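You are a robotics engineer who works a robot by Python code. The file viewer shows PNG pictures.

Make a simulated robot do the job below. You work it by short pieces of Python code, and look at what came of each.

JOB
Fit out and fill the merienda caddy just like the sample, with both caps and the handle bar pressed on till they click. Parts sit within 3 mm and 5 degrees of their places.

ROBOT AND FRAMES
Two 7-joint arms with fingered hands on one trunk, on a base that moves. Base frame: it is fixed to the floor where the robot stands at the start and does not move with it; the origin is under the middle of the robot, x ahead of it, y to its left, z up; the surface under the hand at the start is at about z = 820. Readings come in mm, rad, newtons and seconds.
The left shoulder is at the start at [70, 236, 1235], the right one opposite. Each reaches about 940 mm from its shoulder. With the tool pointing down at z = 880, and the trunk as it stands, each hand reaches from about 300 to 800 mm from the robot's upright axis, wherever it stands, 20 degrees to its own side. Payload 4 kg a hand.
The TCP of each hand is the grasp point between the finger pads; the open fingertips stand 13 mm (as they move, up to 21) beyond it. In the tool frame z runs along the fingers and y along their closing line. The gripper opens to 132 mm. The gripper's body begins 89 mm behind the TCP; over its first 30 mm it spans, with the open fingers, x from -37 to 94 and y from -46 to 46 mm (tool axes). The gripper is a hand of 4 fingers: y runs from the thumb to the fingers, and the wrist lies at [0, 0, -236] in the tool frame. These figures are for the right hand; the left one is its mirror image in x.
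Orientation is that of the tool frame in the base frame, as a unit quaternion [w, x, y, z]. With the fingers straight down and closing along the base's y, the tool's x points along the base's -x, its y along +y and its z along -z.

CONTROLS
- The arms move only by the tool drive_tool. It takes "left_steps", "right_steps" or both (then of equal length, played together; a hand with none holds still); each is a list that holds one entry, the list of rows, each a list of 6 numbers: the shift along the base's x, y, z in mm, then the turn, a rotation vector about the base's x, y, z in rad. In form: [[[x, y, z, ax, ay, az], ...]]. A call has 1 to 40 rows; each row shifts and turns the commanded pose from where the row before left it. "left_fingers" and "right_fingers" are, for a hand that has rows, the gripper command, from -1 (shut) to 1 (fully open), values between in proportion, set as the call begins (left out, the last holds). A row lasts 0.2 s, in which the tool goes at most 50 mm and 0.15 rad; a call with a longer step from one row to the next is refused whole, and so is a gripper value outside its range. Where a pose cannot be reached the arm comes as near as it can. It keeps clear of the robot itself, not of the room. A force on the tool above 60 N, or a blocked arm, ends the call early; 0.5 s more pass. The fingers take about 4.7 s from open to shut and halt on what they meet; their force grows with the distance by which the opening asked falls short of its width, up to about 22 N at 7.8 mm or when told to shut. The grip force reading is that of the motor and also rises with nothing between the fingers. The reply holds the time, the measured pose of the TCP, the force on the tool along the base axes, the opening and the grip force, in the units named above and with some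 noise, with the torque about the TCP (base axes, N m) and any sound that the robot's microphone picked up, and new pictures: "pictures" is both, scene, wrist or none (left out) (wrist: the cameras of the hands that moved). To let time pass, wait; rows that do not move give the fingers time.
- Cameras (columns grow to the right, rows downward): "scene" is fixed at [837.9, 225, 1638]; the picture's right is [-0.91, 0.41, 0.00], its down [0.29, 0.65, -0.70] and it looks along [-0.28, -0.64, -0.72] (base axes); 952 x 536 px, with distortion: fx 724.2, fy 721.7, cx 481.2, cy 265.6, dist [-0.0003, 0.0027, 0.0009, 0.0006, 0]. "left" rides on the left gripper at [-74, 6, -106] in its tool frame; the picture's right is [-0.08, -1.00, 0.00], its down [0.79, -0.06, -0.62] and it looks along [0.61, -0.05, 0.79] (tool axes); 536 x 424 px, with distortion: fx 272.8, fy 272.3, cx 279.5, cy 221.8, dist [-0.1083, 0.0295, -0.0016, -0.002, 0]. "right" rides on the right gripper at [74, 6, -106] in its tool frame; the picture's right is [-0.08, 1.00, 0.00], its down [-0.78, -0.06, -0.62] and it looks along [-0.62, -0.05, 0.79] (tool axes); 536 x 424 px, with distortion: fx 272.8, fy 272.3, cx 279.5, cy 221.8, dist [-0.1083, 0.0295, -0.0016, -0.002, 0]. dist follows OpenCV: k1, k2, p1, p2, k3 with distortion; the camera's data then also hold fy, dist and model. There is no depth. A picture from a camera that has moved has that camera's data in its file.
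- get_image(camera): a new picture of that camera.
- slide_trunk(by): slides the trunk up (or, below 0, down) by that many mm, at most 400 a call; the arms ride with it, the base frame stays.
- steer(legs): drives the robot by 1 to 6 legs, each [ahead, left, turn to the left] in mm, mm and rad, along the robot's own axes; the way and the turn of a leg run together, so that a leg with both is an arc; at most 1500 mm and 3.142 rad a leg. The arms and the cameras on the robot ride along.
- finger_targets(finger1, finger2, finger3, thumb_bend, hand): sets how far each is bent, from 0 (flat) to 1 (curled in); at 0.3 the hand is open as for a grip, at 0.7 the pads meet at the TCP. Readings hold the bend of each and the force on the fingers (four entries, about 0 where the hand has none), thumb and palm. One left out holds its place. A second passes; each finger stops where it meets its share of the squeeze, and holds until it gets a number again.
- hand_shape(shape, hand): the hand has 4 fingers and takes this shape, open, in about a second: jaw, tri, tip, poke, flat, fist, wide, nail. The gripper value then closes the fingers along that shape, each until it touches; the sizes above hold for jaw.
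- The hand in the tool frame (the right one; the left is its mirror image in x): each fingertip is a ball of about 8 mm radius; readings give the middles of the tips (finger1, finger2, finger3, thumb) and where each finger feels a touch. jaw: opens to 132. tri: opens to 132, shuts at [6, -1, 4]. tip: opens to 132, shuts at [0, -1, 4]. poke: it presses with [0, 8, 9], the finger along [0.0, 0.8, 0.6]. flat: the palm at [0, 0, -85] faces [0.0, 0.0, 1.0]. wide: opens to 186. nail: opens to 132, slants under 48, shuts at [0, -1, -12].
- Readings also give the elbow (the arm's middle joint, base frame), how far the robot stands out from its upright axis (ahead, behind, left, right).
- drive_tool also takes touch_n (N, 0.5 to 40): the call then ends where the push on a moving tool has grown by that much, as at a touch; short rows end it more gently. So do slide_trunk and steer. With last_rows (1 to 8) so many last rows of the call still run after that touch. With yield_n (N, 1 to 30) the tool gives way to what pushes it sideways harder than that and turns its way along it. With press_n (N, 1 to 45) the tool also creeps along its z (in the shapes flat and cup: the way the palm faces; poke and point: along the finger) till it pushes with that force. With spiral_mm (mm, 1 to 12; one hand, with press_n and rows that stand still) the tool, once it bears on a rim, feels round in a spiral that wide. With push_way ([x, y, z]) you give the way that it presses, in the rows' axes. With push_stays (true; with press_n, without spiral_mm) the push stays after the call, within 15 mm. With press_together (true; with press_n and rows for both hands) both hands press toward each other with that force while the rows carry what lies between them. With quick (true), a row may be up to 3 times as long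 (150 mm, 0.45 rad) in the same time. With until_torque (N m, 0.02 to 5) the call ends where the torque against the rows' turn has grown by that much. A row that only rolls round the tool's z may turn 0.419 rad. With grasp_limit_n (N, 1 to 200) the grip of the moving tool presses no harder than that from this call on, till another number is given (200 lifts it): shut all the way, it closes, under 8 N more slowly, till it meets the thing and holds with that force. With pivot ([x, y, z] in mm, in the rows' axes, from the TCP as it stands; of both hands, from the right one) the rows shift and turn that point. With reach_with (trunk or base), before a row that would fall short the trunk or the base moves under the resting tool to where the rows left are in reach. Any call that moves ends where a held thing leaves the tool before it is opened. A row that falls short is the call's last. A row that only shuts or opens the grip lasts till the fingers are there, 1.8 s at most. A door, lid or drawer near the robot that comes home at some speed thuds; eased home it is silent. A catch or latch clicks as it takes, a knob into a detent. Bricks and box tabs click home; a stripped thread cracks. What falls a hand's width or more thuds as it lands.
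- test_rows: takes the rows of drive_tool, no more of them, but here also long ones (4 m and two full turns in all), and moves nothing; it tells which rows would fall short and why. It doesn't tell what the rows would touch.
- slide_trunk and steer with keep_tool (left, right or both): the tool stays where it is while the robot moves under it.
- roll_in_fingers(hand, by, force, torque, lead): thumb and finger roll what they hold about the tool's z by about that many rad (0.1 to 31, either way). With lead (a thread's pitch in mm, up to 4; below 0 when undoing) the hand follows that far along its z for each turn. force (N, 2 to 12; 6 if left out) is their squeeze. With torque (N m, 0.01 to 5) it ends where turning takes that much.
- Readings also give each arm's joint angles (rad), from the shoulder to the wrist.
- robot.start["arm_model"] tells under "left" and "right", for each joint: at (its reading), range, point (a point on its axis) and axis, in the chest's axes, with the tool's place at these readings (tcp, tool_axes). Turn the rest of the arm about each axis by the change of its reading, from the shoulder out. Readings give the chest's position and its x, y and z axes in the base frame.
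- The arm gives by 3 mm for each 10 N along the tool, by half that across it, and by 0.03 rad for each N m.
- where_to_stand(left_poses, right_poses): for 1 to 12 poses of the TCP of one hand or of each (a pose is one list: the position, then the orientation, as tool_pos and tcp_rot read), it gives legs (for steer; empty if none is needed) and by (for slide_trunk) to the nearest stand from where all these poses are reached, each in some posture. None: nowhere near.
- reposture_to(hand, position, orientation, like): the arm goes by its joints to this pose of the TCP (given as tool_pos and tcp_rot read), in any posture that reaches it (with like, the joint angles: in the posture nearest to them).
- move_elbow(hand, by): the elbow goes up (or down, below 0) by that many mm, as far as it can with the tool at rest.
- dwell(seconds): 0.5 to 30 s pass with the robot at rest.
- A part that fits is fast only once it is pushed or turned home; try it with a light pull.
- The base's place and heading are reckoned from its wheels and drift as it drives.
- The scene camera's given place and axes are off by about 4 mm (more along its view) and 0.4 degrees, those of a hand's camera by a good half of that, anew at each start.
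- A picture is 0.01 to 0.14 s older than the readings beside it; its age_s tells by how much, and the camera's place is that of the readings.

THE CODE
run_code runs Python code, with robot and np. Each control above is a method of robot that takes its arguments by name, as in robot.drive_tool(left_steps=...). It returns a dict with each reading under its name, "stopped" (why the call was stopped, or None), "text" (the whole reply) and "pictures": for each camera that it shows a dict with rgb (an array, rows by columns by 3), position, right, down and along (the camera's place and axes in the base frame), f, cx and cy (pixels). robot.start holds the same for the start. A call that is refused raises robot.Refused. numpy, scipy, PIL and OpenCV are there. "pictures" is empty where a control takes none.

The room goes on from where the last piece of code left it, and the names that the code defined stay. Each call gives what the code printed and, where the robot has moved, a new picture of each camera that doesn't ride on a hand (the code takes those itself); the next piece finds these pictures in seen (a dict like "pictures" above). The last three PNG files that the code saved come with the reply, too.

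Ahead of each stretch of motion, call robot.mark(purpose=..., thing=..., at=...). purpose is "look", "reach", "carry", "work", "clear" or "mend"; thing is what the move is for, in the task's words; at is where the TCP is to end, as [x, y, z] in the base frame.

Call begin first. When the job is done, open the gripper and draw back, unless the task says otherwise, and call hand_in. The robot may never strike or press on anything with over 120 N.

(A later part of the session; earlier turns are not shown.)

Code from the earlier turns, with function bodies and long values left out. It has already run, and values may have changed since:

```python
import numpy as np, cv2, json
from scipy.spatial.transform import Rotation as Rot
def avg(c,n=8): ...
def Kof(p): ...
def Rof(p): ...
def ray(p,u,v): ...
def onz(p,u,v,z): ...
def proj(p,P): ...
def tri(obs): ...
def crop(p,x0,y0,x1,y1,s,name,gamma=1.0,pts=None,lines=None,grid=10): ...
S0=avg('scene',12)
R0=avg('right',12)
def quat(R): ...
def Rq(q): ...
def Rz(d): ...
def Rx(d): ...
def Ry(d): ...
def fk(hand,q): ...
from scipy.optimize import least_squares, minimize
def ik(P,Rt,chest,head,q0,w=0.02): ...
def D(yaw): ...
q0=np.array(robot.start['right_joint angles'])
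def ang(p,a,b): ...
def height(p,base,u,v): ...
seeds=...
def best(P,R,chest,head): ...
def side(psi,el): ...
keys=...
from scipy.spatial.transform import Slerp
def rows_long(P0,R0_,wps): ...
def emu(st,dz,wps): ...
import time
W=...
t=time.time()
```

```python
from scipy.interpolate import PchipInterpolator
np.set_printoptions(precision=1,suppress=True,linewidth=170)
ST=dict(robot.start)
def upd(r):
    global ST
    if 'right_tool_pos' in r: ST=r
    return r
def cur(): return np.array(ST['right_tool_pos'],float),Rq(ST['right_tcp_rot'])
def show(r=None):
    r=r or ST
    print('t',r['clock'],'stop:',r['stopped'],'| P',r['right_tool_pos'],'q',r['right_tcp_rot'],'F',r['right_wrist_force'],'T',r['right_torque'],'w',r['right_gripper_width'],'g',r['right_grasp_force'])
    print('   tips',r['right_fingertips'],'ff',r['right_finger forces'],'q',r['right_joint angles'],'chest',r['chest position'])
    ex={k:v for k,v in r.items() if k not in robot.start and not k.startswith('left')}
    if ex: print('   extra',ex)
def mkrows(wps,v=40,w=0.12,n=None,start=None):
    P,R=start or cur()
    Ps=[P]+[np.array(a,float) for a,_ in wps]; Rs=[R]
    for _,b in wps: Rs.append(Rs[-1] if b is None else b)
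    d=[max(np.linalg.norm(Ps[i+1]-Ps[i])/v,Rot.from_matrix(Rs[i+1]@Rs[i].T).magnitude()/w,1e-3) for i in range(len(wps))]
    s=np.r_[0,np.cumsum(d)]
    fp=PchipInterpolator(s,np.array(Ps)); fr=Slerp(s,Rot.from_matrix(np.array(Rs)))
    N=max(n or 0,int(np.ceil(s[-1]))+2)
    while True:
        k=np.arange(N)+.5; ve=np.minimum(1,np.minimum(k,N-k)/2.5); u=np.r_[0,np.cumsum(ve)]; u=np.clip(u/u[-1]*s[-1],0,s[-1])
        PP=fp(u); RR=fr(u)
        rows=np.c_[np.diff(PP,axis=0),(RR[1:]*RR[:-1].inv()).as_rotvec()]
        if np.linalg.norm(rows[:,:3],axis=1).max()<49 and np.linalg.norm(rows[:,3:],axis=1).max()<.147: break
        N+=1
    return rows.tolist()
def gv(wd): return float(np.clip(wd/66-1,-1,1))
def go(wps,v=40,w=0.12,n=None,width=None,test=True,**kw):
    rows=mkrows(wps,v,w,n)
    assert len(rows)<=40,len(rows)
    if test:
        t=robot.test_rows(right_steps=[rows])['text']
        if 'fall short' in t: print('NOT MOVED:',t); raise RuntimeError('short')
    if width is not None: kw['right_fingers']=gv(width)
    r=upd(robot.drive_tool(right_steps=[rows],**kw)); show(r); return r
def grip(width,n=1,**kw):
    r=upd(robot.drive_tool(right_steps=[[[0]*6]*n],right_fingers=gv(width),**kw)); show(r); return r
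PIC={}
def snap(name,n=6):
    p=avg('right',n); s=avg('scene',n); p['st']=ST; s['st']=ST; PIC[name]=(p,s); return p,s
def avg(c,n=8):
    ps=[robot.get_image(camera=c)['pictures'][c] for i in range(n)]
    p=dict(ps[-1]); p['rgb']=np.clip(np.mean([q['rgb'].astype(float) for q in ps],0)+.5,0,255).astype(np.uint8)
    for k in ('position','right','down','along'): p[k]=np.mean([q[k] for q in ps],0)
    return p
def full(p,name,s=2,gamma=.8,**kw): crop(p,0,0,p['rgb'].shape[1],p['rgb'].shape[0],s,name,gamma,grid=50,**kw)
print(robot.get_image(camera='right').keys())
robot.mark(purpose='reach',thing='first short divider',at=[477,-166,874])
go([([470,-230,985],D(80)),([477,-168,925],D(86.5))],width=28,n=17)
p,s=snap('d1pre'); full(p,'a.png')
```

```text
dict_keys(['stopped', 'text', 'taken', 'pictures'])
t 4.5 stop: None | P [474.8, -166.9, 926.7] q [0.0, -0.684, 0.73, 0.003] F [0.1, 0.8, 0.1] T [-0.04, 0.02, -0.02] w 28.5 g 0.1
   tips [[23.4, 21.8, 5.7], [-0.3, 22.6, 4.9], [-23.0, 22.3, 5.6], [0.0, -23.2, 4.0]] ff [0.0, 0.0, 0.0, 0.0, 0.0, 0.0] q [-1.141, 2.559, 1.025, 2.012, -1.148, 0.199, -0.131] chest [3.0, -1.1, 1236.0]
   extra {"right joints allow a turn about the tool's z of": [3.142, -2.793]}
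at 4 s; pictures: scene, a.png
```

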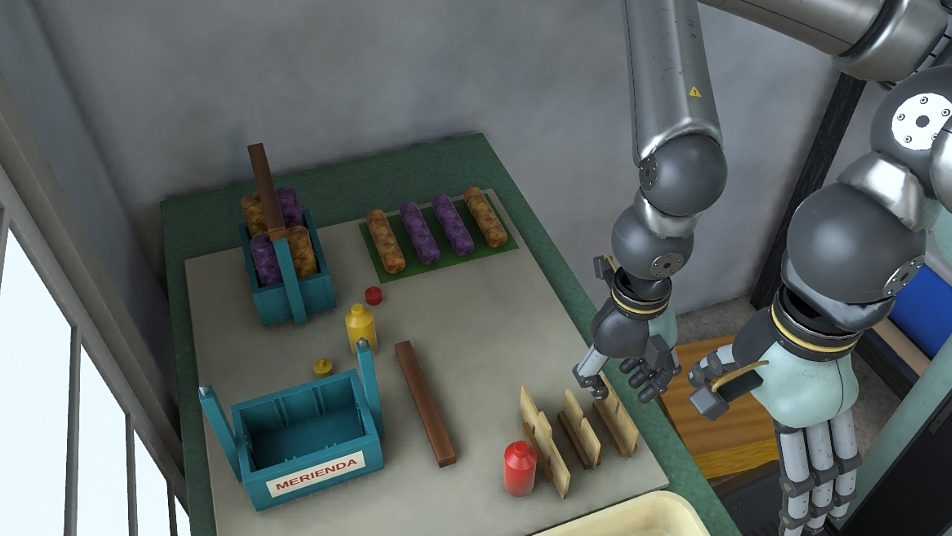

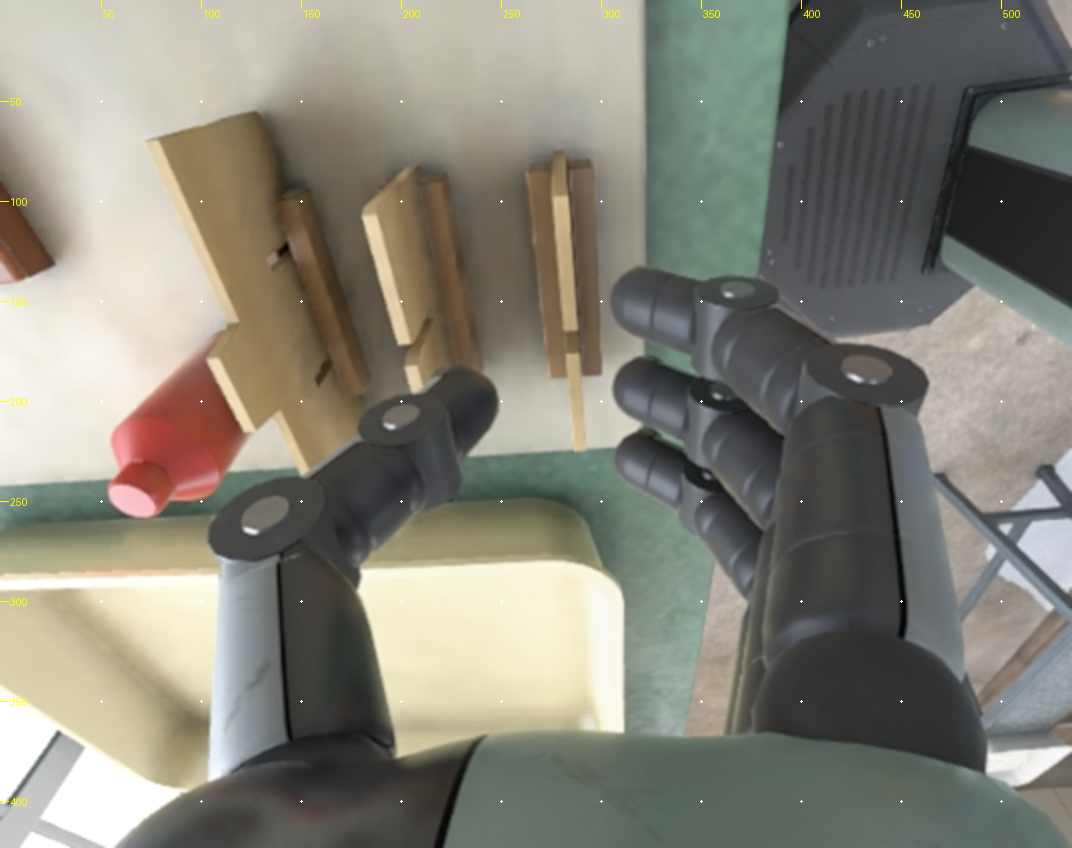

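```python
def toolcam(p):
    P=np.array(p['st']['right_tool_pos']);R=Rq(p['st']['right_tcp_rot'])
    q=dict(p); q['position']=R.T@(p['position']-P)
    for k in ('right','down','along'): q[k]=R.T@p[k]
    return q
def onax(p,u,v,ax,val):
    d=ray(p,u,v);o=p['position'];return o+d*(val-o[ax])/d[ax]
R0['st']=robot.start
tc=toolcam(p); print(tc['position'],np.round(Rof(tc)*1000)); tc0=toolcam(R0); print(tc0['position'],np.round(Rof(tc0)*1000))
for n,uv,x in [('dip',(366,144),33),('pip',(432.5,184.5),34),('tdip',(200,208),11),('tpip',(132,256),12)]: print(n,onax(tc,*uv,0,x))
for n,uv,x in [('dip',(457.5,146.5),33),('pip',(477.5,192),34),('tdip',(117,215),11),('tpip',(112,264),12)]: print('open',n,onax(tc0,*uv,0,x))
P,R=cur(); tips=[P+R@np.array(t) for t in ST['right_fingertips']]
crop(p,170,60,380,250,6,'a.png',0.9,pts=tips)
crop(s,560,230,700,420,6,'b.png',0.7,pts=tips)
crop(p,40,40,200,270,5,'c.png',0.9)
print(ST['right_bend'],ST['right_elbow'])
```

```text
[  70.8    4.8 -106.2] [[ -77.  997.   -1.]
 [-785.  -61. -616.]
 [-614.  -47.  788.]]
[  73.1    7.4 -105.8] [[ -77.  997.   -2.]
 [-784.  -62. -617.]
 [-616.  -46.  787.]]
dip [ 33.   31.8 -17.2]
pip [ 34.   41.3 -47.5]
tdip [ 11.  -31.7 -17.3]
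tpip [ 12.  -48.5 -44.4]
open dip [ 33.   67.5 -17.9]
open pip [ 34.   56.2 -48.5]
open tdip [ 11.  -67.2 -14.8]
open tpip [ 12.  -53.6 -45.2]
[0.62, 0.62, 0.62, 0.61] [355.6, -405.6, 1349.4]
at 4 s; pictures: a.png, b.png, c.png
```

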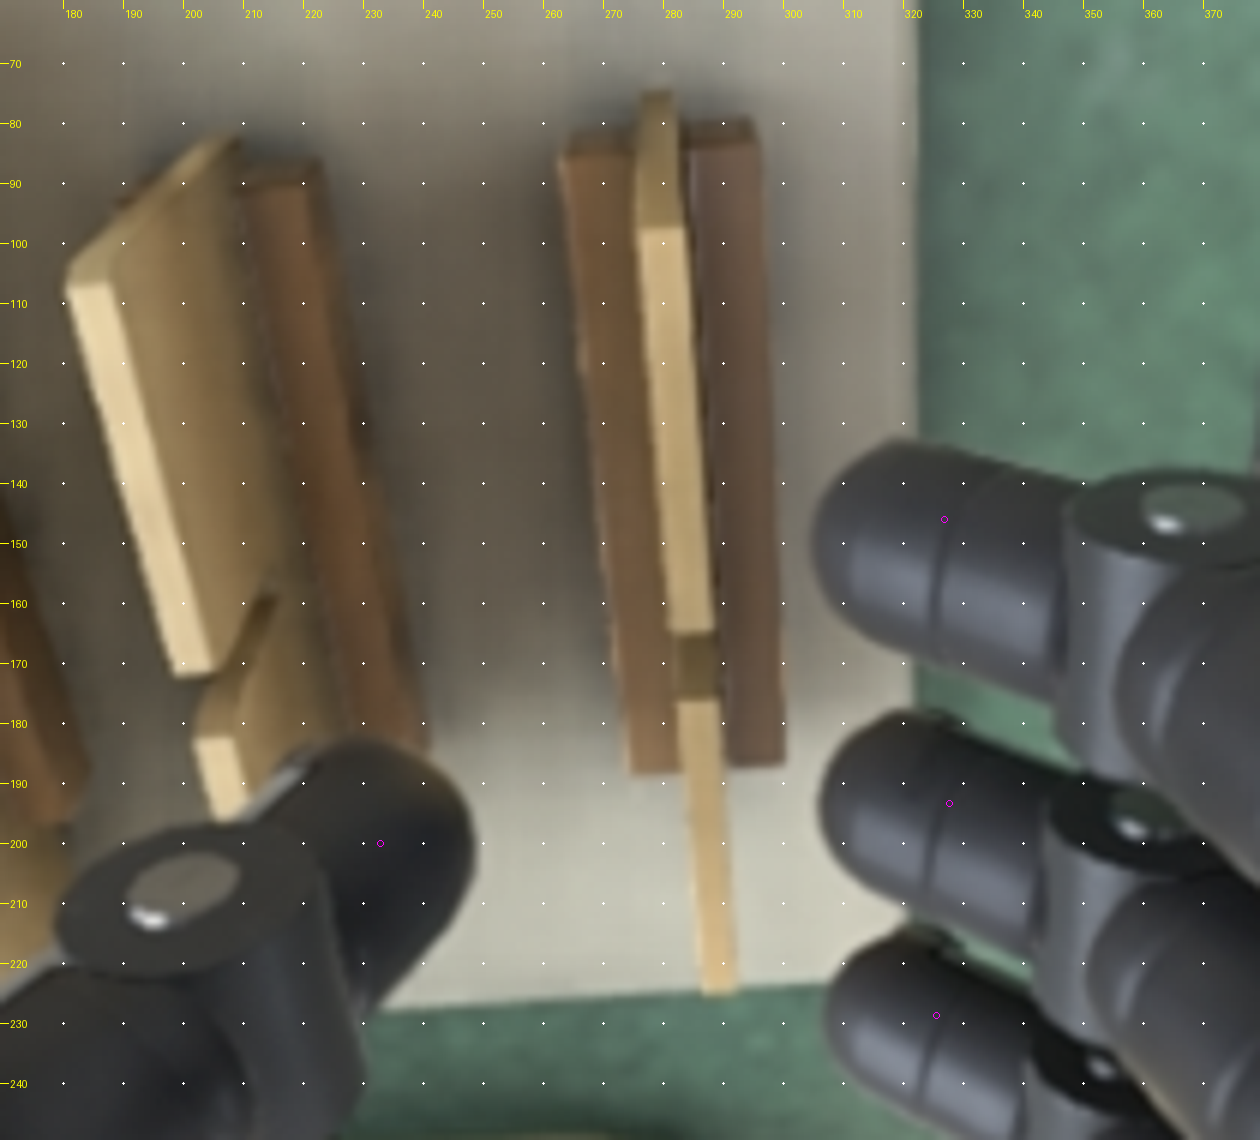

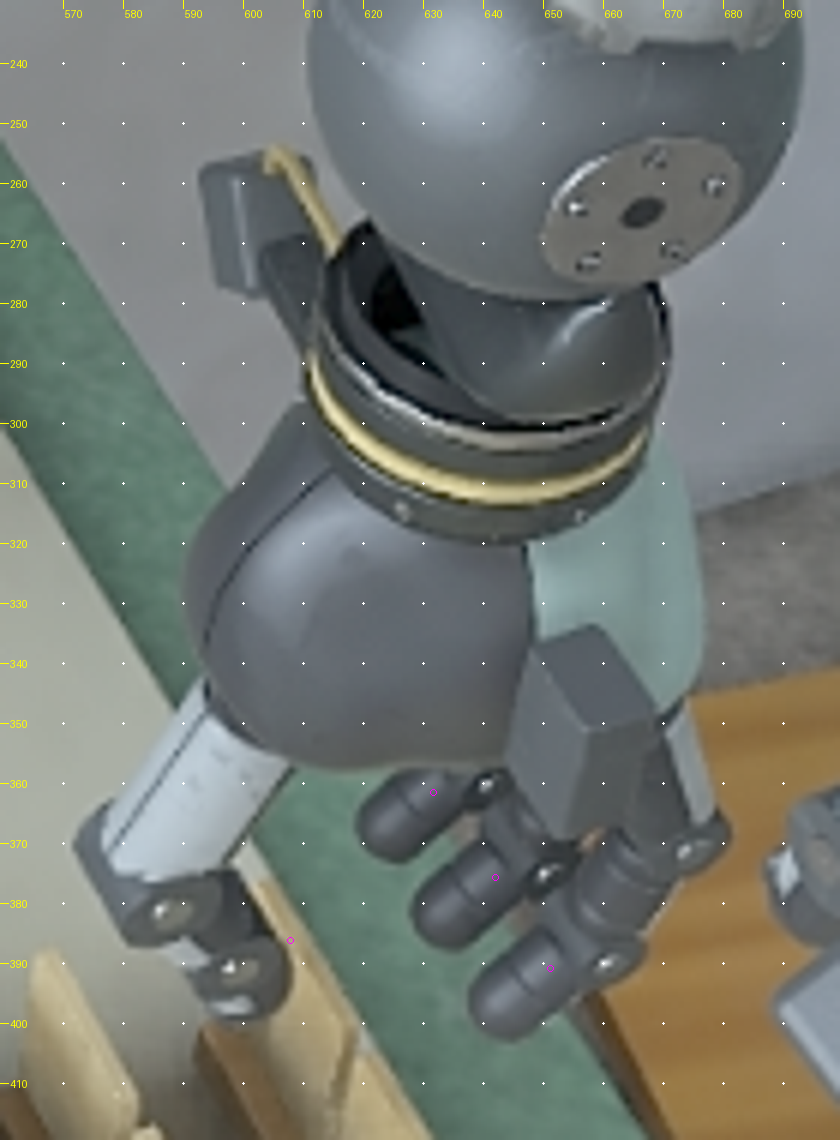

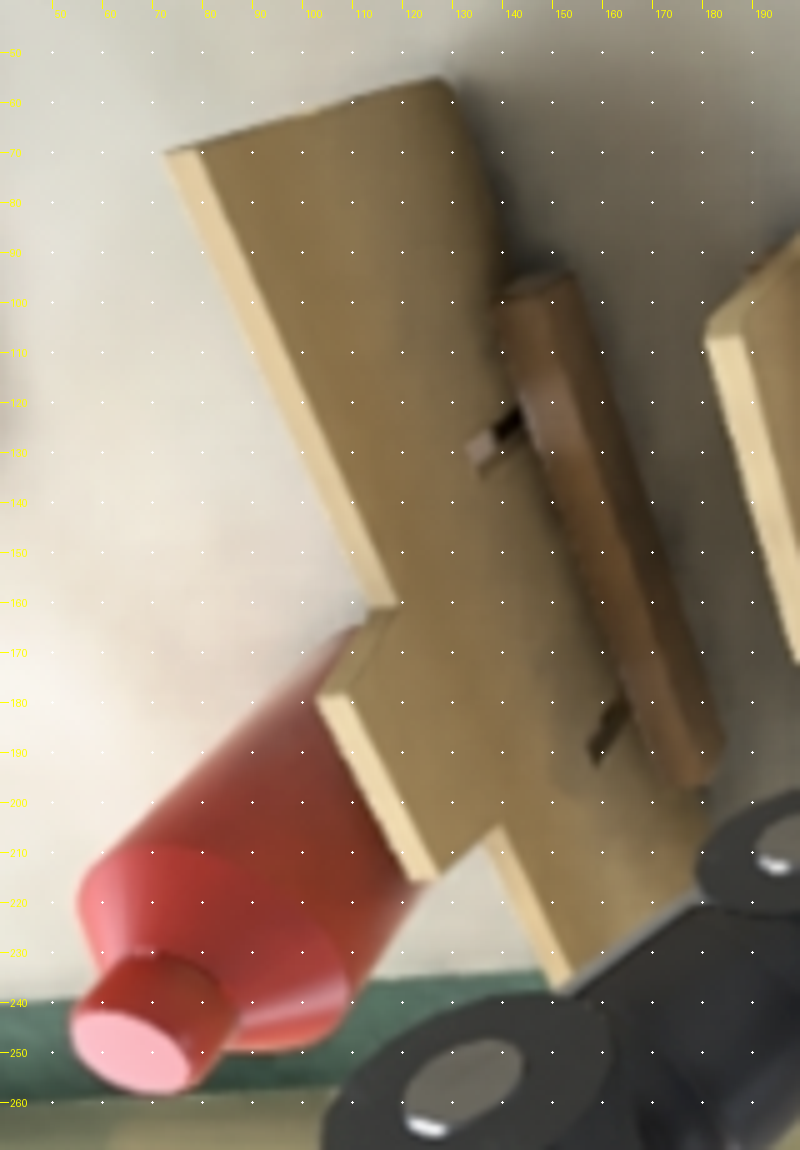

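```python
for i in range(4):
    r=robot.get_image(camera='right'); q=r['pictures']['right']; print(q['position'],np.round(q['along']*1e4),r['taken'])
print(r['text'])
CAMP=np.array([74,6,-106.]); CAMR=Rot.from_matrix((Rof(tc)+Rof(tc0))/2).as_matrix()
def nomcam(p):
    q=dict(p); q['position']=CAMP; q['right'],q['down'],q['along']=CAMR; return q
print(proj(nomcam(p),[[23,22.2,5.3],[0,22.2,5.3],[-23,22.2,5.3],[0,-23.4,4]]))
def toolfrom(p):
    R=Rof(p).T@CAMR; R=Rot.from_matrix(R).as_matrix(); return p['position']-R@CAMP,R
print(toolfrom(p)[0],toolfrom(R0)[0])
crop(nomcam(R0),390,110,520,250,7,'a.png',0.7,pts=[[23,74,5.2],[0,74,5.2],[-23,74,5.2]])
crop(nomcam(R0),70,170,180,300,7,'b.png',0.7,pts=[[0,-75.5,4.1]])
crop(nomcam(p),170,120,380,260,6,'c.png',0.7,pts=[[23,22.2,5.3],[0,22.2,5.3],[-23,22.2,5.3],[0,-23.4,4]])
```

```text
[ 465.8 -237.7 1032.6] [  840.  6133. -7853.] 
[ 465.8 -237.7 1032.6] [  840.  6133. -7853.] 
[ 465.8 -237.7 1032.6] [  840.  6133. -7853.] 
[ 465.8 -237.7 1032.6] [  840.  6133. -7853.] 
taken
[[325.  154.2]
 [324.1 198.1]
 [323.1 233.8]
 [231.1 205.6]]
[ 476.3 -163.9  926.8] [ 442.2 -462.3 1106.4]
at 4 s; pictures: a.png, b.png, c.png
```

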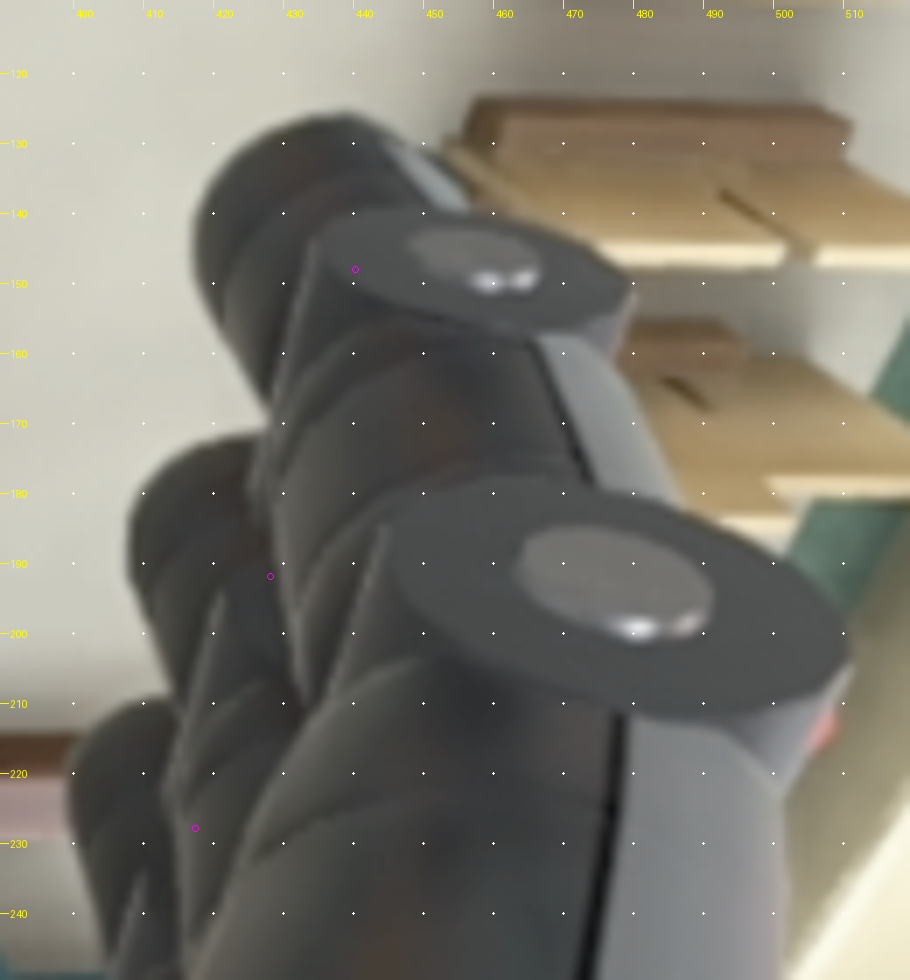

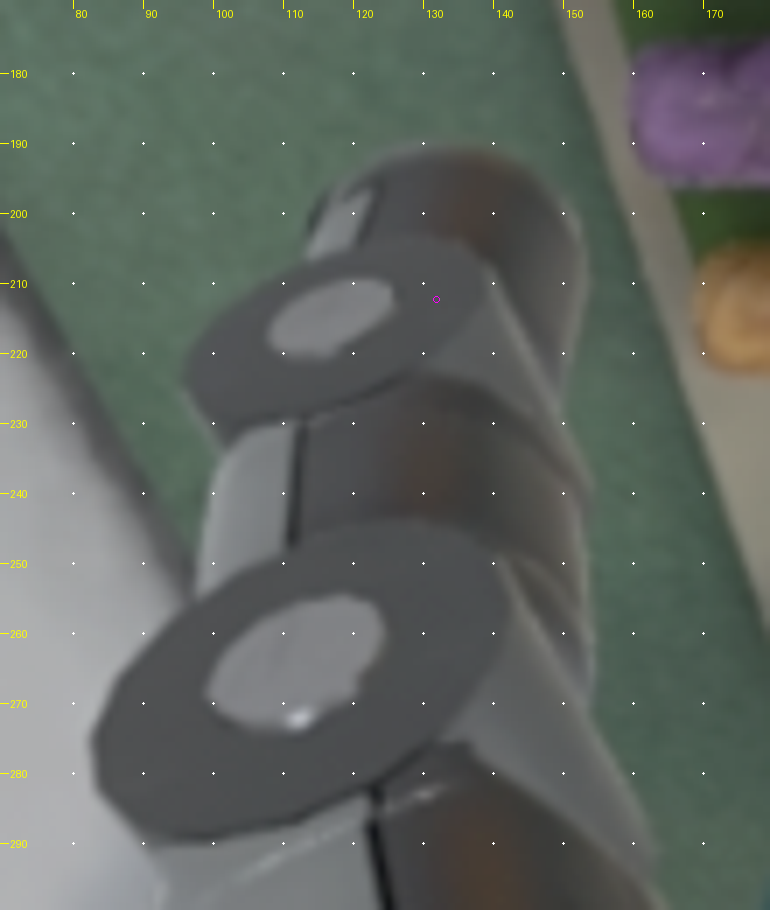

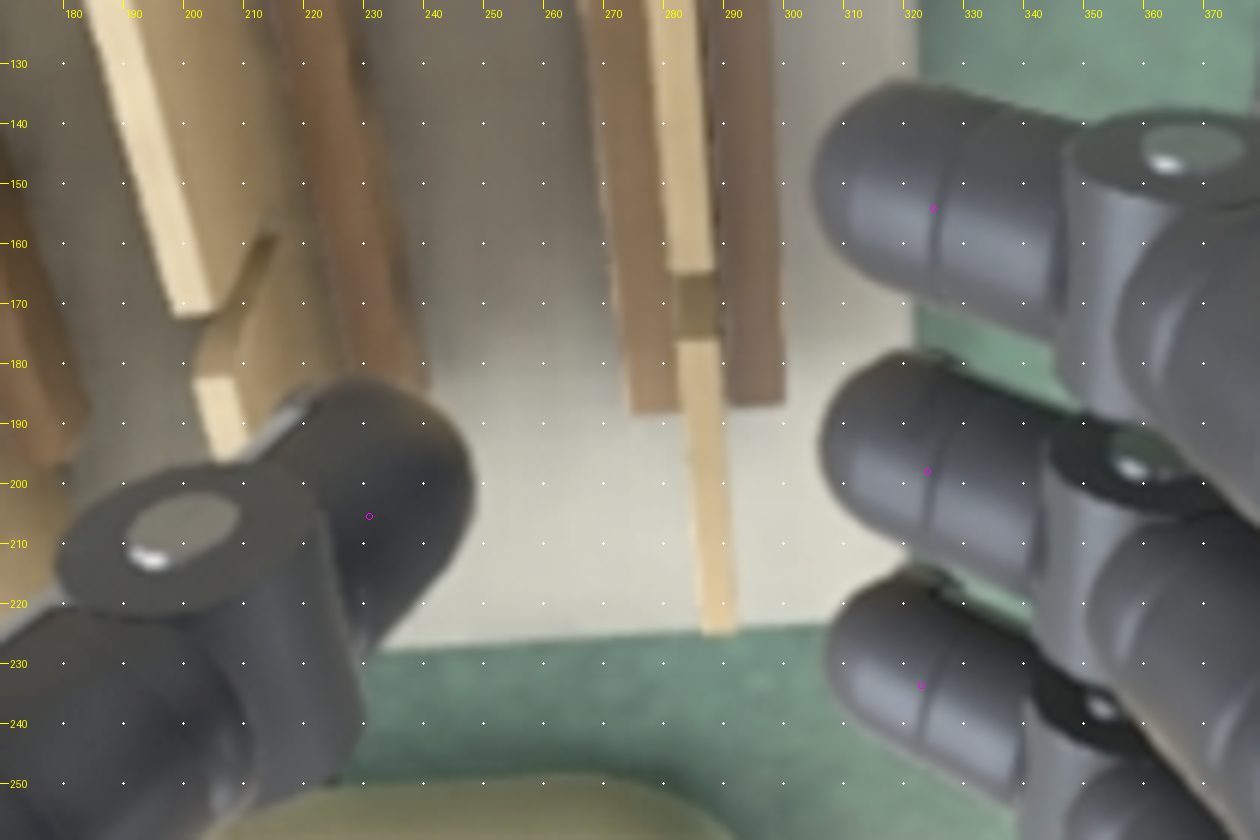

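```python
def fkbase(r):
    C=np.array(r['chest axes']).T; pp,RR,_,_=fk('right',r['right_joint angles']); return np.array(r['chest position'])+C@pp
print(ST['robot x, y, heading'],fkbase(ST),fkbase(robot.start))
for i in range(3):
    r=upd(robot.dwell(seconds=0.5)); q=robot.get_image(camera='right')['pictures']['right']
    print(r['right_tool_pos'],r['right_tcp_rot'],r['left_tool_pos'],r['robot x, y, heading'],r['chest position'],toolfrom(q)[0],np.round(np.array(quat(toolfrom(q)[1]))*1000),fkbase(r))
```

```text
[-2.0, -1.7, -0.001] [ 470.4 -164.7  929.7] [ 436.8 -462.7 1107.9]
[474.8, -167.0, 926.6] [-0.001, -0.684, 0.73, 0.003] [485.1, 20.9, 1089.6] [-2.0, -1.7, -0.001] [3.1, -1.1, 1236.0] [ 476.3 -163.9  926.7] [  -0. -684.  730.    2.] [ 470.5 -164.7  929.6]
[474.8, -166.9, 926.6] [-0.001, -0.684, 0.73, 0.003] [485.1, 20.9, 1089.7] [-2.0, -1.7, -0.001] [3.0, -1.1, 1236.0] [ 476.3 -163.9  926.7] [  -0. -684.  730.    2.] [ 470.1 -165.5  929.1]
[474.8, -166.9, 926.6] [-0.001, -0.684, 0.73, 0.003] [485.1, 20.9, 1089.7] [-2.0, -1.7, -0.001] [3.0, -1.1, 1236.0] [ 476.3 -163.9  926.7] [  -0. -684.  730.    2.] [ 470.1 -165.5  929.1]
at 6 s; pictures: scene
```

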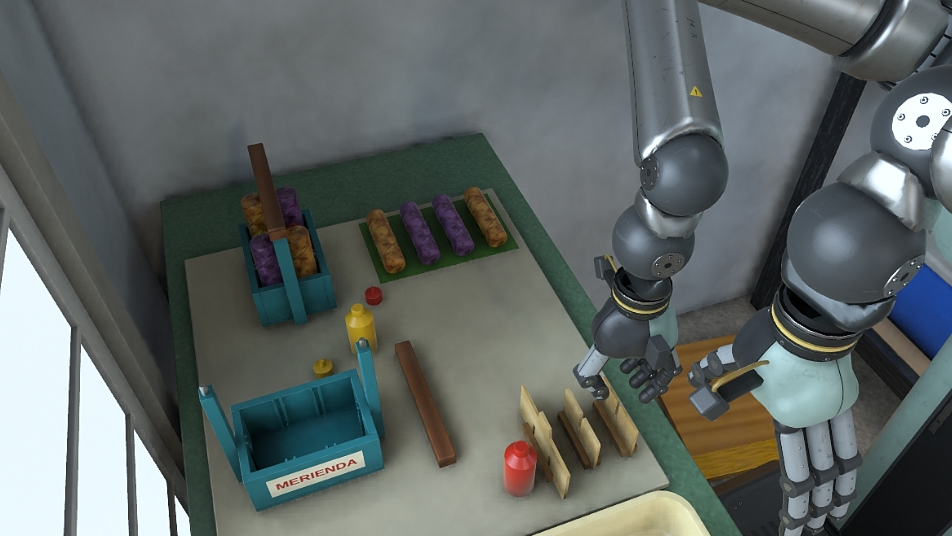

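```python
IM={'S0':S0,'R0':R0,'R1':PIC['d1pre'][0]}
TIPOBS=[([23,22.3,5.3],8,[(304.5,150),(309.5,138.5),(318,132.7),(309.5,162.5)]),([0,22.3,5.3],8,[(306,194),(311,182),(320,177.5),(311,205.5)]),([-23,22.3,5.3],8,[(307,228),(311.5,218.5),(311,238.5)]),([0,-23.3,4.1],9,[(249,201),(244,188.5),(230,182.3),(245.5,211.5)]),
([23,73.9,5.2],8,[(417,145),(423,132),(437,125.5)]),([0,73.9,5.2],8,[(407.7,188),(413,176.5),(426,171)]),([-23,73.9,5.2],8,[(399,223),(403,213.5),(412,209)]),([0,-75.3,4.1],9,[(153.5,207),(148,195.5),(135,190.3),(121,194.5)])]
OBS={'leaf++':[('S0',380,283),('R0',252.3,220)],'leaf-+':[('S0',518.5,248),('R0',240,81.7)],'leaf--':[('S0',487,193),('R0',132.5,87)],
'ybottop':[('S0',356.5,307.5),('R0',319,275)],'cad--top':[('S0',355,368),('R0',364.5,276.5)],'cad+-top':[('S0',229.5,405.5),('R0',352,323)],
'samp-+bot':[('S0',336.5,306.5),('R0',269,250.5)],'samp-+top':[('S0',329.5,274.5),('R0',270,276.5)],'samp--top':[('S0',308.5,208.5),('R0',183,276.5)],
'bar+-top':[('S0',394.3,344),('R0',329.5,230.5)],'bar--top':[('S0',409,339.7),('R0',330,222)],'redcaptip':[('S0',372,286.7),('R0',267.3,233.5)],
'd1+t':[('S0',636.5,431),('R1',289.5,225.2)],'d1-t':[('S0',603,376.5),('R1',279.7,97.3),('R0',490.3,107)],'d1-b':[('R1',279,74.5),('R0',464.3,95)],
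'd1s-':[('R1',284.7,165),('R0',519.7,107),('S0',617.7,400.3)],'d1s+':[('R1',285.7,176.2),('R0',525,107.5),('S0',620.3,405.3)],
'd2-t':[('S0',567,387.5),('R1',184,106.7)],'d2+t':[('S0',598.5,444),('R0',532.5,146.3)],'d2s-':[('R1',201.7,172.2),('R0',501.5,145.7),('S0',581.3,412)],'d2s+':[('R1',205,182.5),('R0',506.3,146),('S0',584,417)],
'd3-t':[('S0',522,384),('R1',75.7,69.7)],'d3+t':[('S0',568,475),('R0',529.3,179)],'tab-':[('S0',540.3,410.5),('R1',106.2,178.5)],'tab+':[('S0',550,428),('R1',124.8,215.8)],'tab+b':[('S0',550,439),('R1',138.5,205),('R0',499,178.7)],
'rbottop':[('S0',521,446),('R1',66,249.8)],'bar-+b':[('S0',456,462),('R1',26,132)]}
ONTAB={'d1-b':0,'samp-+bot':0,'bar-+b':0,'leaf++':.5,'leaf-+':.5,'leaf--':.5}
CAL=np.zeros(12)
def isscene(p): return p['f']>500
def cal(p,c=None):
    c=CAL if c is None else c
    if p.get('cal'): return p
    k=c[:6] if isscene(p) else c[6:12]
    R=Rot.from_matrix(Rof(p)).as_matrix(); q=dict(p)
    q['position']=p['position']+R.T@k[:3]; R2=Rot.from_rotvec(k[3:]/1000).as_matrix()@R
    q['right'],q['down'],q['along']=R2; q['cal']=True; q['raw']=p; return q
def BA(verbose=True):
    global CAL,PT,ZT
    names=list(OBS); X0=np.array([tri([(cal(IM[i]),u,v) for i,u,v in OBS[n]])[0] for n in names])
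    nc=nomcam(R0)
    def f(x,det=False):
        c=x[:12]; zt=x[12]; X=x[13:].reshape(-1,3); res=[]; dd={}
        for i,pp in IM.items():
            idx=[(j,u,v) for j,n in enumerate(names) for (ii,u,v) in OBS[n] if ii==i]
            if not idx: continue
            e=proj(cal(pp,c),X[[a[0] for a in idx]])-np.array([a[1:] for a in idx]); res.append(e.ravel()/.5)
            for a,ee in zip(idx,e): dd.setdefault(names[a[0]],[]).append((i,ee))
        q=cal(nc,c); t=[]
        for C,r_,uvs in TIPOBS:
            for uv in uvs: t.append((np.linalg.norm(np.cross(ray(q,*uv),np.array(C)-q['position']))-r_)/.4)
        res+=[t,c/np.array([4,4,8,7,7,7,2.5,2.5,4,4,4,4]),[(X[names.index(n)][2]-zt-h)/.5 for n,h in ONTAB.items()],[(zt-821)/3]]
        return (dd,t) if det else np.concatenate(res)
    s=least_squares(f,np.r_[CAL,821,X0.ravel()],loss='soft_l1',f_scale=1.5)
    CAL=s.x[:12]; ZT=s.x[12]; PT=dict(zip(names,s.x[13:].reshape(-1,3))); dd,t=f(s.x,True)
    print('CAL',CAL,'ZT',ZT,'tip rms',np.std(t)*.4,np.mean(t)*.4)
    if verbose:
        for n in names: print(n,PT[n],' '.join(f'{i}{e}' for i,e in dd[n]))
BA()
```

```text
CAL [ 1.6  1.1 -6.1 -3.7 -5.2  6.4  0.2  1.5 -2.7  7.1 -1.9 -2.3] ZT 829.4886734055394 tip rms 0.23702210868633822 0.051424384117802785
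leaf++ [ 665.1 -525.6  829.8] S0[-0.1 -0.6] R0[0.5 0. ]
leaf-+ [ 435.8 -510.7  829.8] S0[-0.  -0.7] R0[0.3 0. ]
leaf-- [ 426.6 -655.8  830. ] S0[-0.4 -0.1] R0[ 0.1 -0.3]
ybottop [ 726.2 -415.7  914.1] S0[0. 0.] R0[-0.  0.]
cad--top [ 755.7 -331.5  899.9] S0[0.1 0. ] R0[-0.1  0.1]
cad+-top [ 910.3 -338.4  900.3] S0[-0.1 -0.1] R0[ 0.1 -0.1]
samp-+bot [ 740.4 -504.2  829.8] S0[-0.3  0.2] R0[-0.1 -1.2]
samp-+top [ 740.5 -501.4  900.8] S0[0.4 0.5] R0[-0.6  0.8]
samp--top [ 731.4 -657.4  897.7] S0[0.1 0.2] R0[-0.1  0.2]
bar+-top [ 687.5 -389.9  846.2] S0[0.1 0.1] R0[-0.1  0.1]
bar--top [ 666.7 -389.2  846.6] S0[-0.3 -0.2] R0[ 0.3 -0.3]
redcaptip [ 682.8 -501.5  850.6] S0[0.5 0.4] R0[-0.5  0.7]
d1+t [ 474.7 -117.   888. ] S0[-0.1  0. ] R1[0.1 0. ]
d1-t [ 469.5 -202.3  887. ] S0[ 0.2 -0. ] R0[ 0.2 -0.4] R1[-0.3 -0.1]
d1-b [ 469.2 -203.6  829.6] R0[-0.  -0.4] R1[-0.2  0. ]
d1s- [ 471.9 -163.4  887.6] S0[0.1 0.1] R0[-0.1  0.5] R1[ 0.2 -0.1]
d1s+ [ 472.4 -155.8  887.5] S0[0.4 0. ] R0[0.1 0.2] R1[-0.1 -0.2]
d2-t [ 520.1 -205.5  887.5] S0[0.1 0. ] R1[-0. -0.]
d2+t [ 525.  -120.   887.8] S0[0. 0.] R0[-0.  0.]
d2s- [ 522.2 -166.6  888.3] S0[-0.3  0. ] R0[0.2 0.4] R1[ 0.3 -0.1]
d2s+ [ 522.6 -159.2  888. ] S0[-0.3  0. ] R0[0.2 0.1] R1[ 0.1 -0.1]
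d3-t [ 569.1 -233.1  886.8] S0[0.2 0.2] R1[-0.1 -0. ]
d3+t [577.2 -99.  888.4] S0[0.1 0. ] R0[-0.1  0.1]
tab- [ 572.  -179.3  903.9] S0[0.4 0.2] R1[-0.1 -0.1]
tab+ [ 573.3 -153.3  904.9] S0[-0. -0.] R1[0. 0.]
tab+b [ 573.7 -149.   887.3] S0[0.3 0. ] R0[-0.5 -0.2] R1[-0.1  0.2]
rbottop [ 618.4 -140.3  915.8] S0[-0.3 -0.2] R1[0.2 0.1]
bar-+b [ 676.8 -197.3  829.6] S0[-1.1 -0.4] R1[0.4 0.1]
at 6 s; pictures: none, as the robot has not moved
```

```python
def cur(): return toolfrom(robot.get_image(camera='right')['pictures']['right'])
def where(Rref=None):
    P,R=cur(); print('world TCP',P,'' if Rref is None else np.round(np.degrees(Rot.from_matrix(R@Rref.T).as_rotvec()),2).tolist()); return P,R
robot.mark(purpose='reach',thing='first short divider',at=[471,-162,881])
go([([472.1,-159.6,900],D(86.5)),([472.1,-159.6,881],D(86.5))],v=15,width=18)
where(D(86.5))
p,s=snap('d1at'); full(cal(p),'a.png',pts=[PT[k] for k in PT if k[0] in 'dtr'])
```

```text
NOT MOVED: right hand would fall short: row 3, 4 (row 3: joint 1, 2 at its end (1 is at the shoulder); short by 15.0 mm and 0.0 rad; another posture of the arm reaches the last pose; with reach_with the robot looks for a place from which the rows are in reach)
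right fingertips at the last pose, as now bent (base frame): [[448.0, -184.0, 875.0], [450.0, -161.0, 875.0], [451.0, -138.0, 875.0], [496.0, -163.0, 876.0]]
Traceback (most recent call last):
  File "code17", line 6, in <module>
    go([([472.1,-159.6,900],D(86.5)),([472.1,-159.6,881],D(86.5))],v=15,width=18)
    ~~^^^^^^^^^^^^^^^^^^^^^^^^^^^^^^^^^^^^^^^^^^^^^^^^^^^^^^^^^^^^^^^^^^^^^^^^^^^
  File "code12", line 37, in go
    if 'fall short' in t: print('NOT MOVED:',t); raise RuntimeError('short')
                                                 ^^^^^^^^^^^^^^^^^^^^^^^^^^^
RuntimeError: short
at 6 s; pictures: scene
```

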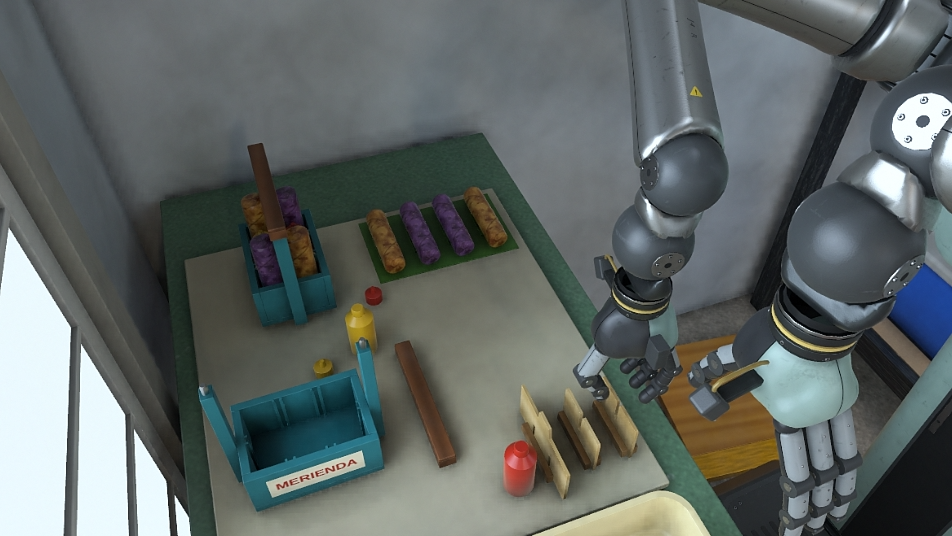

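```python
go([([472.1,-159.6,922],D(86.5))],v=15,width=20)
P,R=where(D(86.5))
r=upd(robot.slide_trunk(by=float(881-P[2]))); show(r)
where(D(86.5))
p,s=snap('d1at'); full(cal(p),'a.png',pts=[PT[k] for k in PT if k[0] in 'dt'])
```

```text
t 7.2 stop: None | P [469.8, -163.3, 921.6] q [0.001, -0.687, 0.726, -0.002] F [0.2, -1.3, 0.0] T [-0.01, 0.01, -0.04] w 19.7 g 0.1
   tips [[23.1, 15.8, 4.7], [-1.1, 17.0, 5.3], [-23.1, 16.5, 4.0], [0.0, -17.7, 3.0]] ff [0.0, 0.0, 0.0, 0.0, 0.0, 0.1] q [-1.148, 2.566, 1.021, 2.032, -1.14, 0.175, -0.117] chest [3.0, -1.1, 1236.0]
   extra {"right joints allow a turn about the tool's z of": [0.0, 0.0]}
world TCP [ 471.9 -162.6  921.3] [-0.04, -0.16, 0.26]
t 8.3 stop: None | P [468.8, -163.7, 882.1] q [0.001, -0.687, 0.726, -0.002] F [0.1, -0.5, 0.0] T [0.02, 0.0, 0.01] w 19.4 g 0.1
   tips [[23.2, 18.0, 5.3], [0.4, 17.6, 4.9], [-22.9, 18.9, 5.0], [0.3, -19.7, 4.1]] ff [0.1, 0.1, 0.1, 0.1, 0.0, 0.1] q [-1.159, 2.559, 1.037, 2.032, -1.155, 0.169, -0.12] chest [4.3, -1.1, 1195.9]
world TCP [ 469.6 -162.9  881.6] [-0.0, -0.29, 0.3]
at 8 s; pictures: scene, a.png
```

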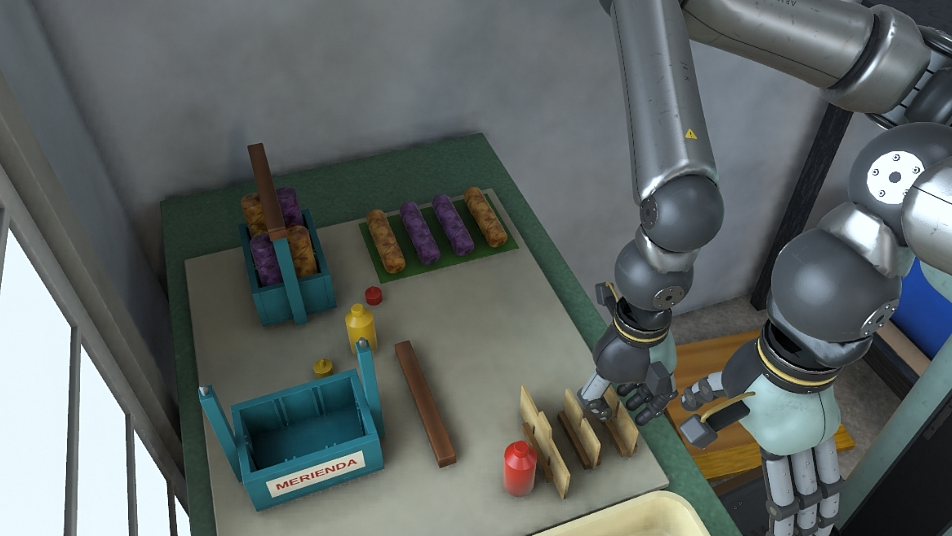

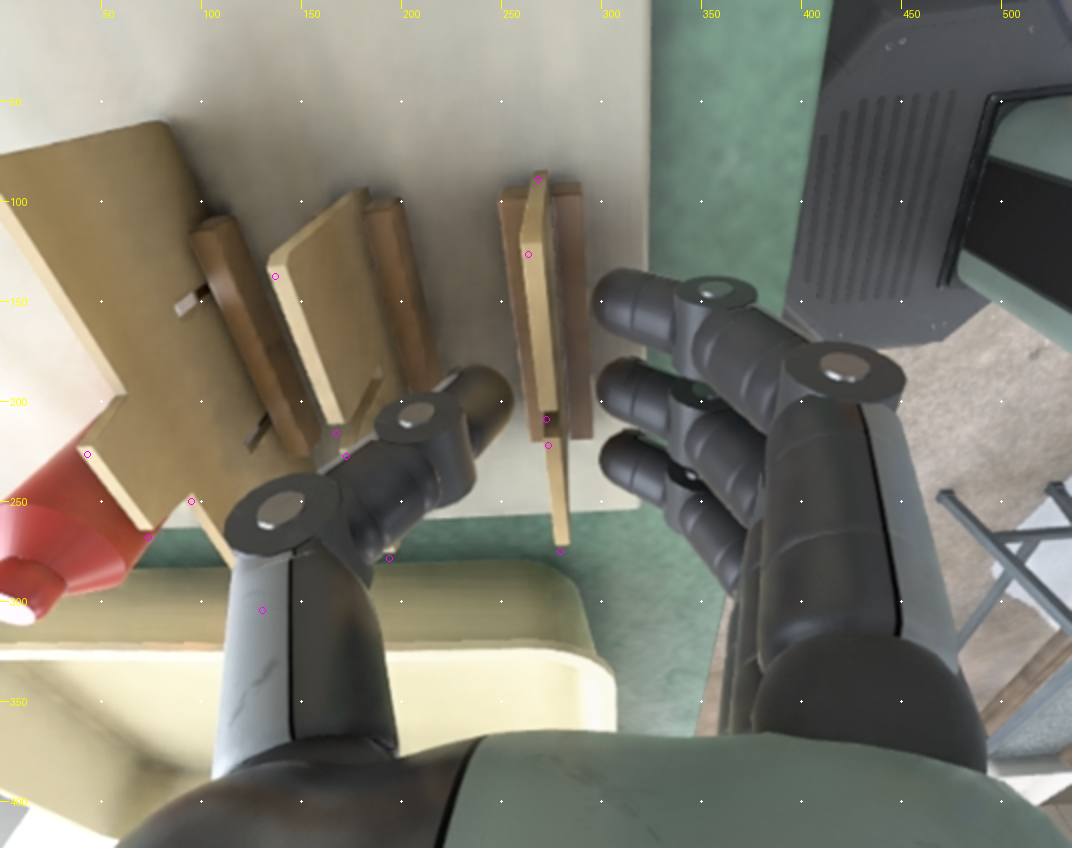

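```python
def cur(): return np.array(ST['right_tool_pos'],float),Rq(ST['right_tcp_rot'])
def fromtool(p):
    st=p['st']; P=np.array(st['right_tool_pos'],float); R=Rq(st['right_tcp_rot']); R2=toolfrom(p)[1]
    R=Rot.from_matrix(np.array([R,R2])).mean().as_matrix()
    q=dict(p); q['given']=p['position']; q['position']=P+R@CAMP; q['right'],q['down'],q['along']=CAMR@R.T; q['P']=P;q['R']=R; return q
def snap(name,n=5):
    p=avg('right',n); s=avg('scene',n); p['st']=ST; s['st']=ST; p=fromtool(p); PIC[name]=(p,s); return cal(p),cal(s)
IM['R0']=fromtool(R0); IM['R1']=fromtool(PIC['d1pre'][0]); IM['R2']=fromtool(PIC['d1at'][0])
crop(IM['R2'],120,70,320,285,6,'a.png',0.9)
for k,uv in {'d1-b':(269.8,84.5),'d1-t':(265,121),'d1s-':(273,204.5),'d1s+':(275,218),'d1+t':(280.5,272),'d2-t':(138.5,132),'d2s-':(168,211.3),'tab-':(43,223),'tab+':(74.5,264)}.items(): OBS[k].append(('R2',)+uv)
BA()
```

```text
CAL [ 1.8 -0.2 -4.8 -4.5 -4.6  7.6  0.4  1.4 -2.7  8.8 -0.4  0. ] ZT 829.837413946776 tip rms 0.19806698989856947 0.05474539143450714
leaf++ [ 664.6 -527.8  830.2] S0[-0.1 -0.6] R0[ 0.5 -0. ]
leaf-+ [ 435.1 -513.2  830.1] S0[-0.  -0.6] R0[0.3 0. ]
leaf-- [ 426.1 -658.5  830.4] S0[-0.4  0. ] R0[ 0.1 -0.3]
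ybottop [ 725.5 -417.7  914.5] S0[0. 0.] R0[-0.  0.]
cad--top [ 754.9 -333.5  900.2] S0[0.1 0.1] R0[-0.1  0.1]
cad+-top [ 909.5 -340.1  900.6] S0[-0.1 -0.1] R0[ 0.1 -0.2]
samp-+bot [ 739.8 -506.3  830.2] S0[-0.3  0.2] R0[-0.1 -1.3]
samp-+top [ 739.9 -503.3  901.3] S0[0.4 0.5] R0[-0.6  0.8]
samp--top [ 731.  -659.4  898.5] S0[0.  0.1] R0[-0.1  0.1]
bar+-top [ 686.8 -392.1  846.5] S0[0.1 0.1] R0[-0.1  0.2]
bar--top [ 665.9 -391.4  847. ] S0[-0.3 -0.2] R0[ 0.3 -0.3]
redcaptip [ 682.2 -503.6  851.1] S0[0.5 0.4] R0[-0.5  0.7]
d1+t [ 473.3 -119.6  887.8] S0[-0.1  0. ] R1[0.2 0.1] R2[-0.1 -0. ]
d1-t [ 468.1 -205.   886.9] S0[ 0.4 -0.1] R0[ 0.1 -0.6] R1[0.  0.3] R2[-0.3 -0.2]
d1-b [ 467.8 -206.6  829.9] R0[-0.1 -0.6] R1[ 0.1 -0.2] R2[-0.3  0.2]
d1s- [ 470.6 -166.3  887.4] S0[0.1 0.1] R0[-0.3  0.3] R1[ 0.1 -0.1] R2[0.1 0.1]
d1s+ [ 471.  -158.6  887.5] S0[ 0.5 -0.1] R0[ 0.2 -0.1] R1[0.1 0.1] R2[-0.4 -0.2]
d2-t [ 518.8 -208.2  886.9] S0[0.1 0.2] R1[0.5 0.2] R2[-0.4 -0.2]
d2+t [ 523.7 -122.6  887.6] S0[-0. -0.] R0[ 0. -0.]
d2s- [ 520.9 -169.3  887.9] S0[-0.3  0. ] R0[-0.1  0.3] R1[ 0.4 -0.2] R2[-0.1  0.2]
d2s+ [ 521.4 -161.9  887.9] S0[-0.3 -0. ] R0[0.1 0. ] R1[ 0.1 -0. ]
d3-t [ 568.  -235.9  886.6] S0[0.1 0.1] R1[-0. -0.]
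d3+t [ 575.9 -101.6  888.1] S0[0.1 0. ] R0[-0.1  0.1]
tab- [ 570.8 -181.7  903.9] S0[0.5 0.2] R1[0.2 0.5] R2[-0.3 -0.5]
tab+ [ 572.  -155.6  904.4] S0[0.1 0.2] R1[0.8 0. ] R2[-0.6 -0. ]
tab+b [ 572.5 -151.5  887.2] S0[ 0.2 -0. ] R0[-0.6 -0.1] R1[-0.   0.2]
rbottop [ 617.4 -142.8  915.8] S0[-0.5 -0.2] R1[0.2 0.1]
bar-+b [ 675.8 -199.8  829.9] S0[-1.2 -0.6] R1[0.4 0.2]
at 8 s; pictures: a.png
```

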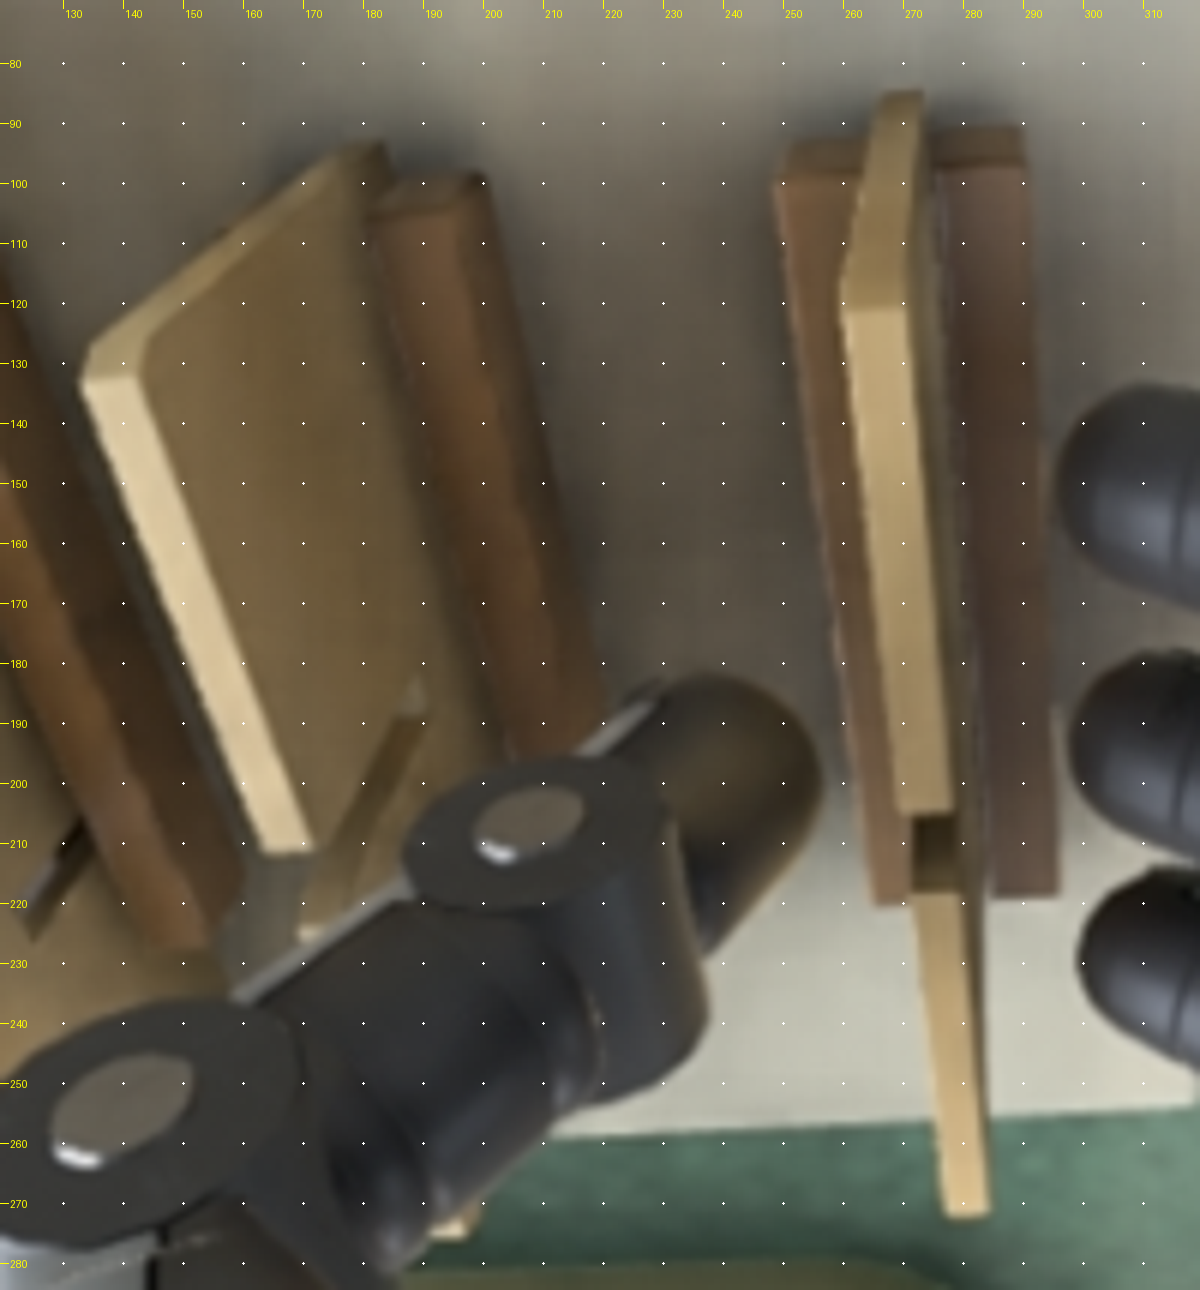

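```python
r=upd(robot.drive_tool(right_steps=[[[2,0.5,0,0,0.004,-0.004],[0]*6,[0]*6,[0]*6,[0]*6]],right_fingers=-1,grasp_limit_n=16)); show(r)
p,s=snap('d1grip'); crop(p,120,70,360,285,5,'a.png',0.9,pts=[PT[k] for k in PT if k[0] in 'dt'])
```

```text
t 10.0 stop: None | P [471.9, -162.6, 880.9] q [0.004, -0.687, 0.726, 0.002] F [-0.8, -0.7, 0.6] T [-0.01, 0.03, -0.02] w 1.1 g 15.8
   tips [[23.2, 7.4, 5.9], [-0.4, 6.8, 5.0], [-23.1, 6.9, 5.7], [0.5, -8.4, 2.5]] ff [4.9, 4.5, 4.5, 0.0, 12.7, 0.1] q [-1.159, 2.555, 1.035, 2.023, -1.148, 0.173, -0.131] chest [4.5, -1.2, 1195.8]
   extra {'right_mean force': [-0.65, 0.26, 0.31], 'right_touch': [[23.6, 2.0, 6.0], [-0.1, 0.7, 5.2], [-22.7, 0.4, 4.9], [-1.0, -2.8, 1.6]], "right joints allow a turn about the tool's z of": [3.142, -2.793]}
at 10 s; pictures: scene, a.png
```

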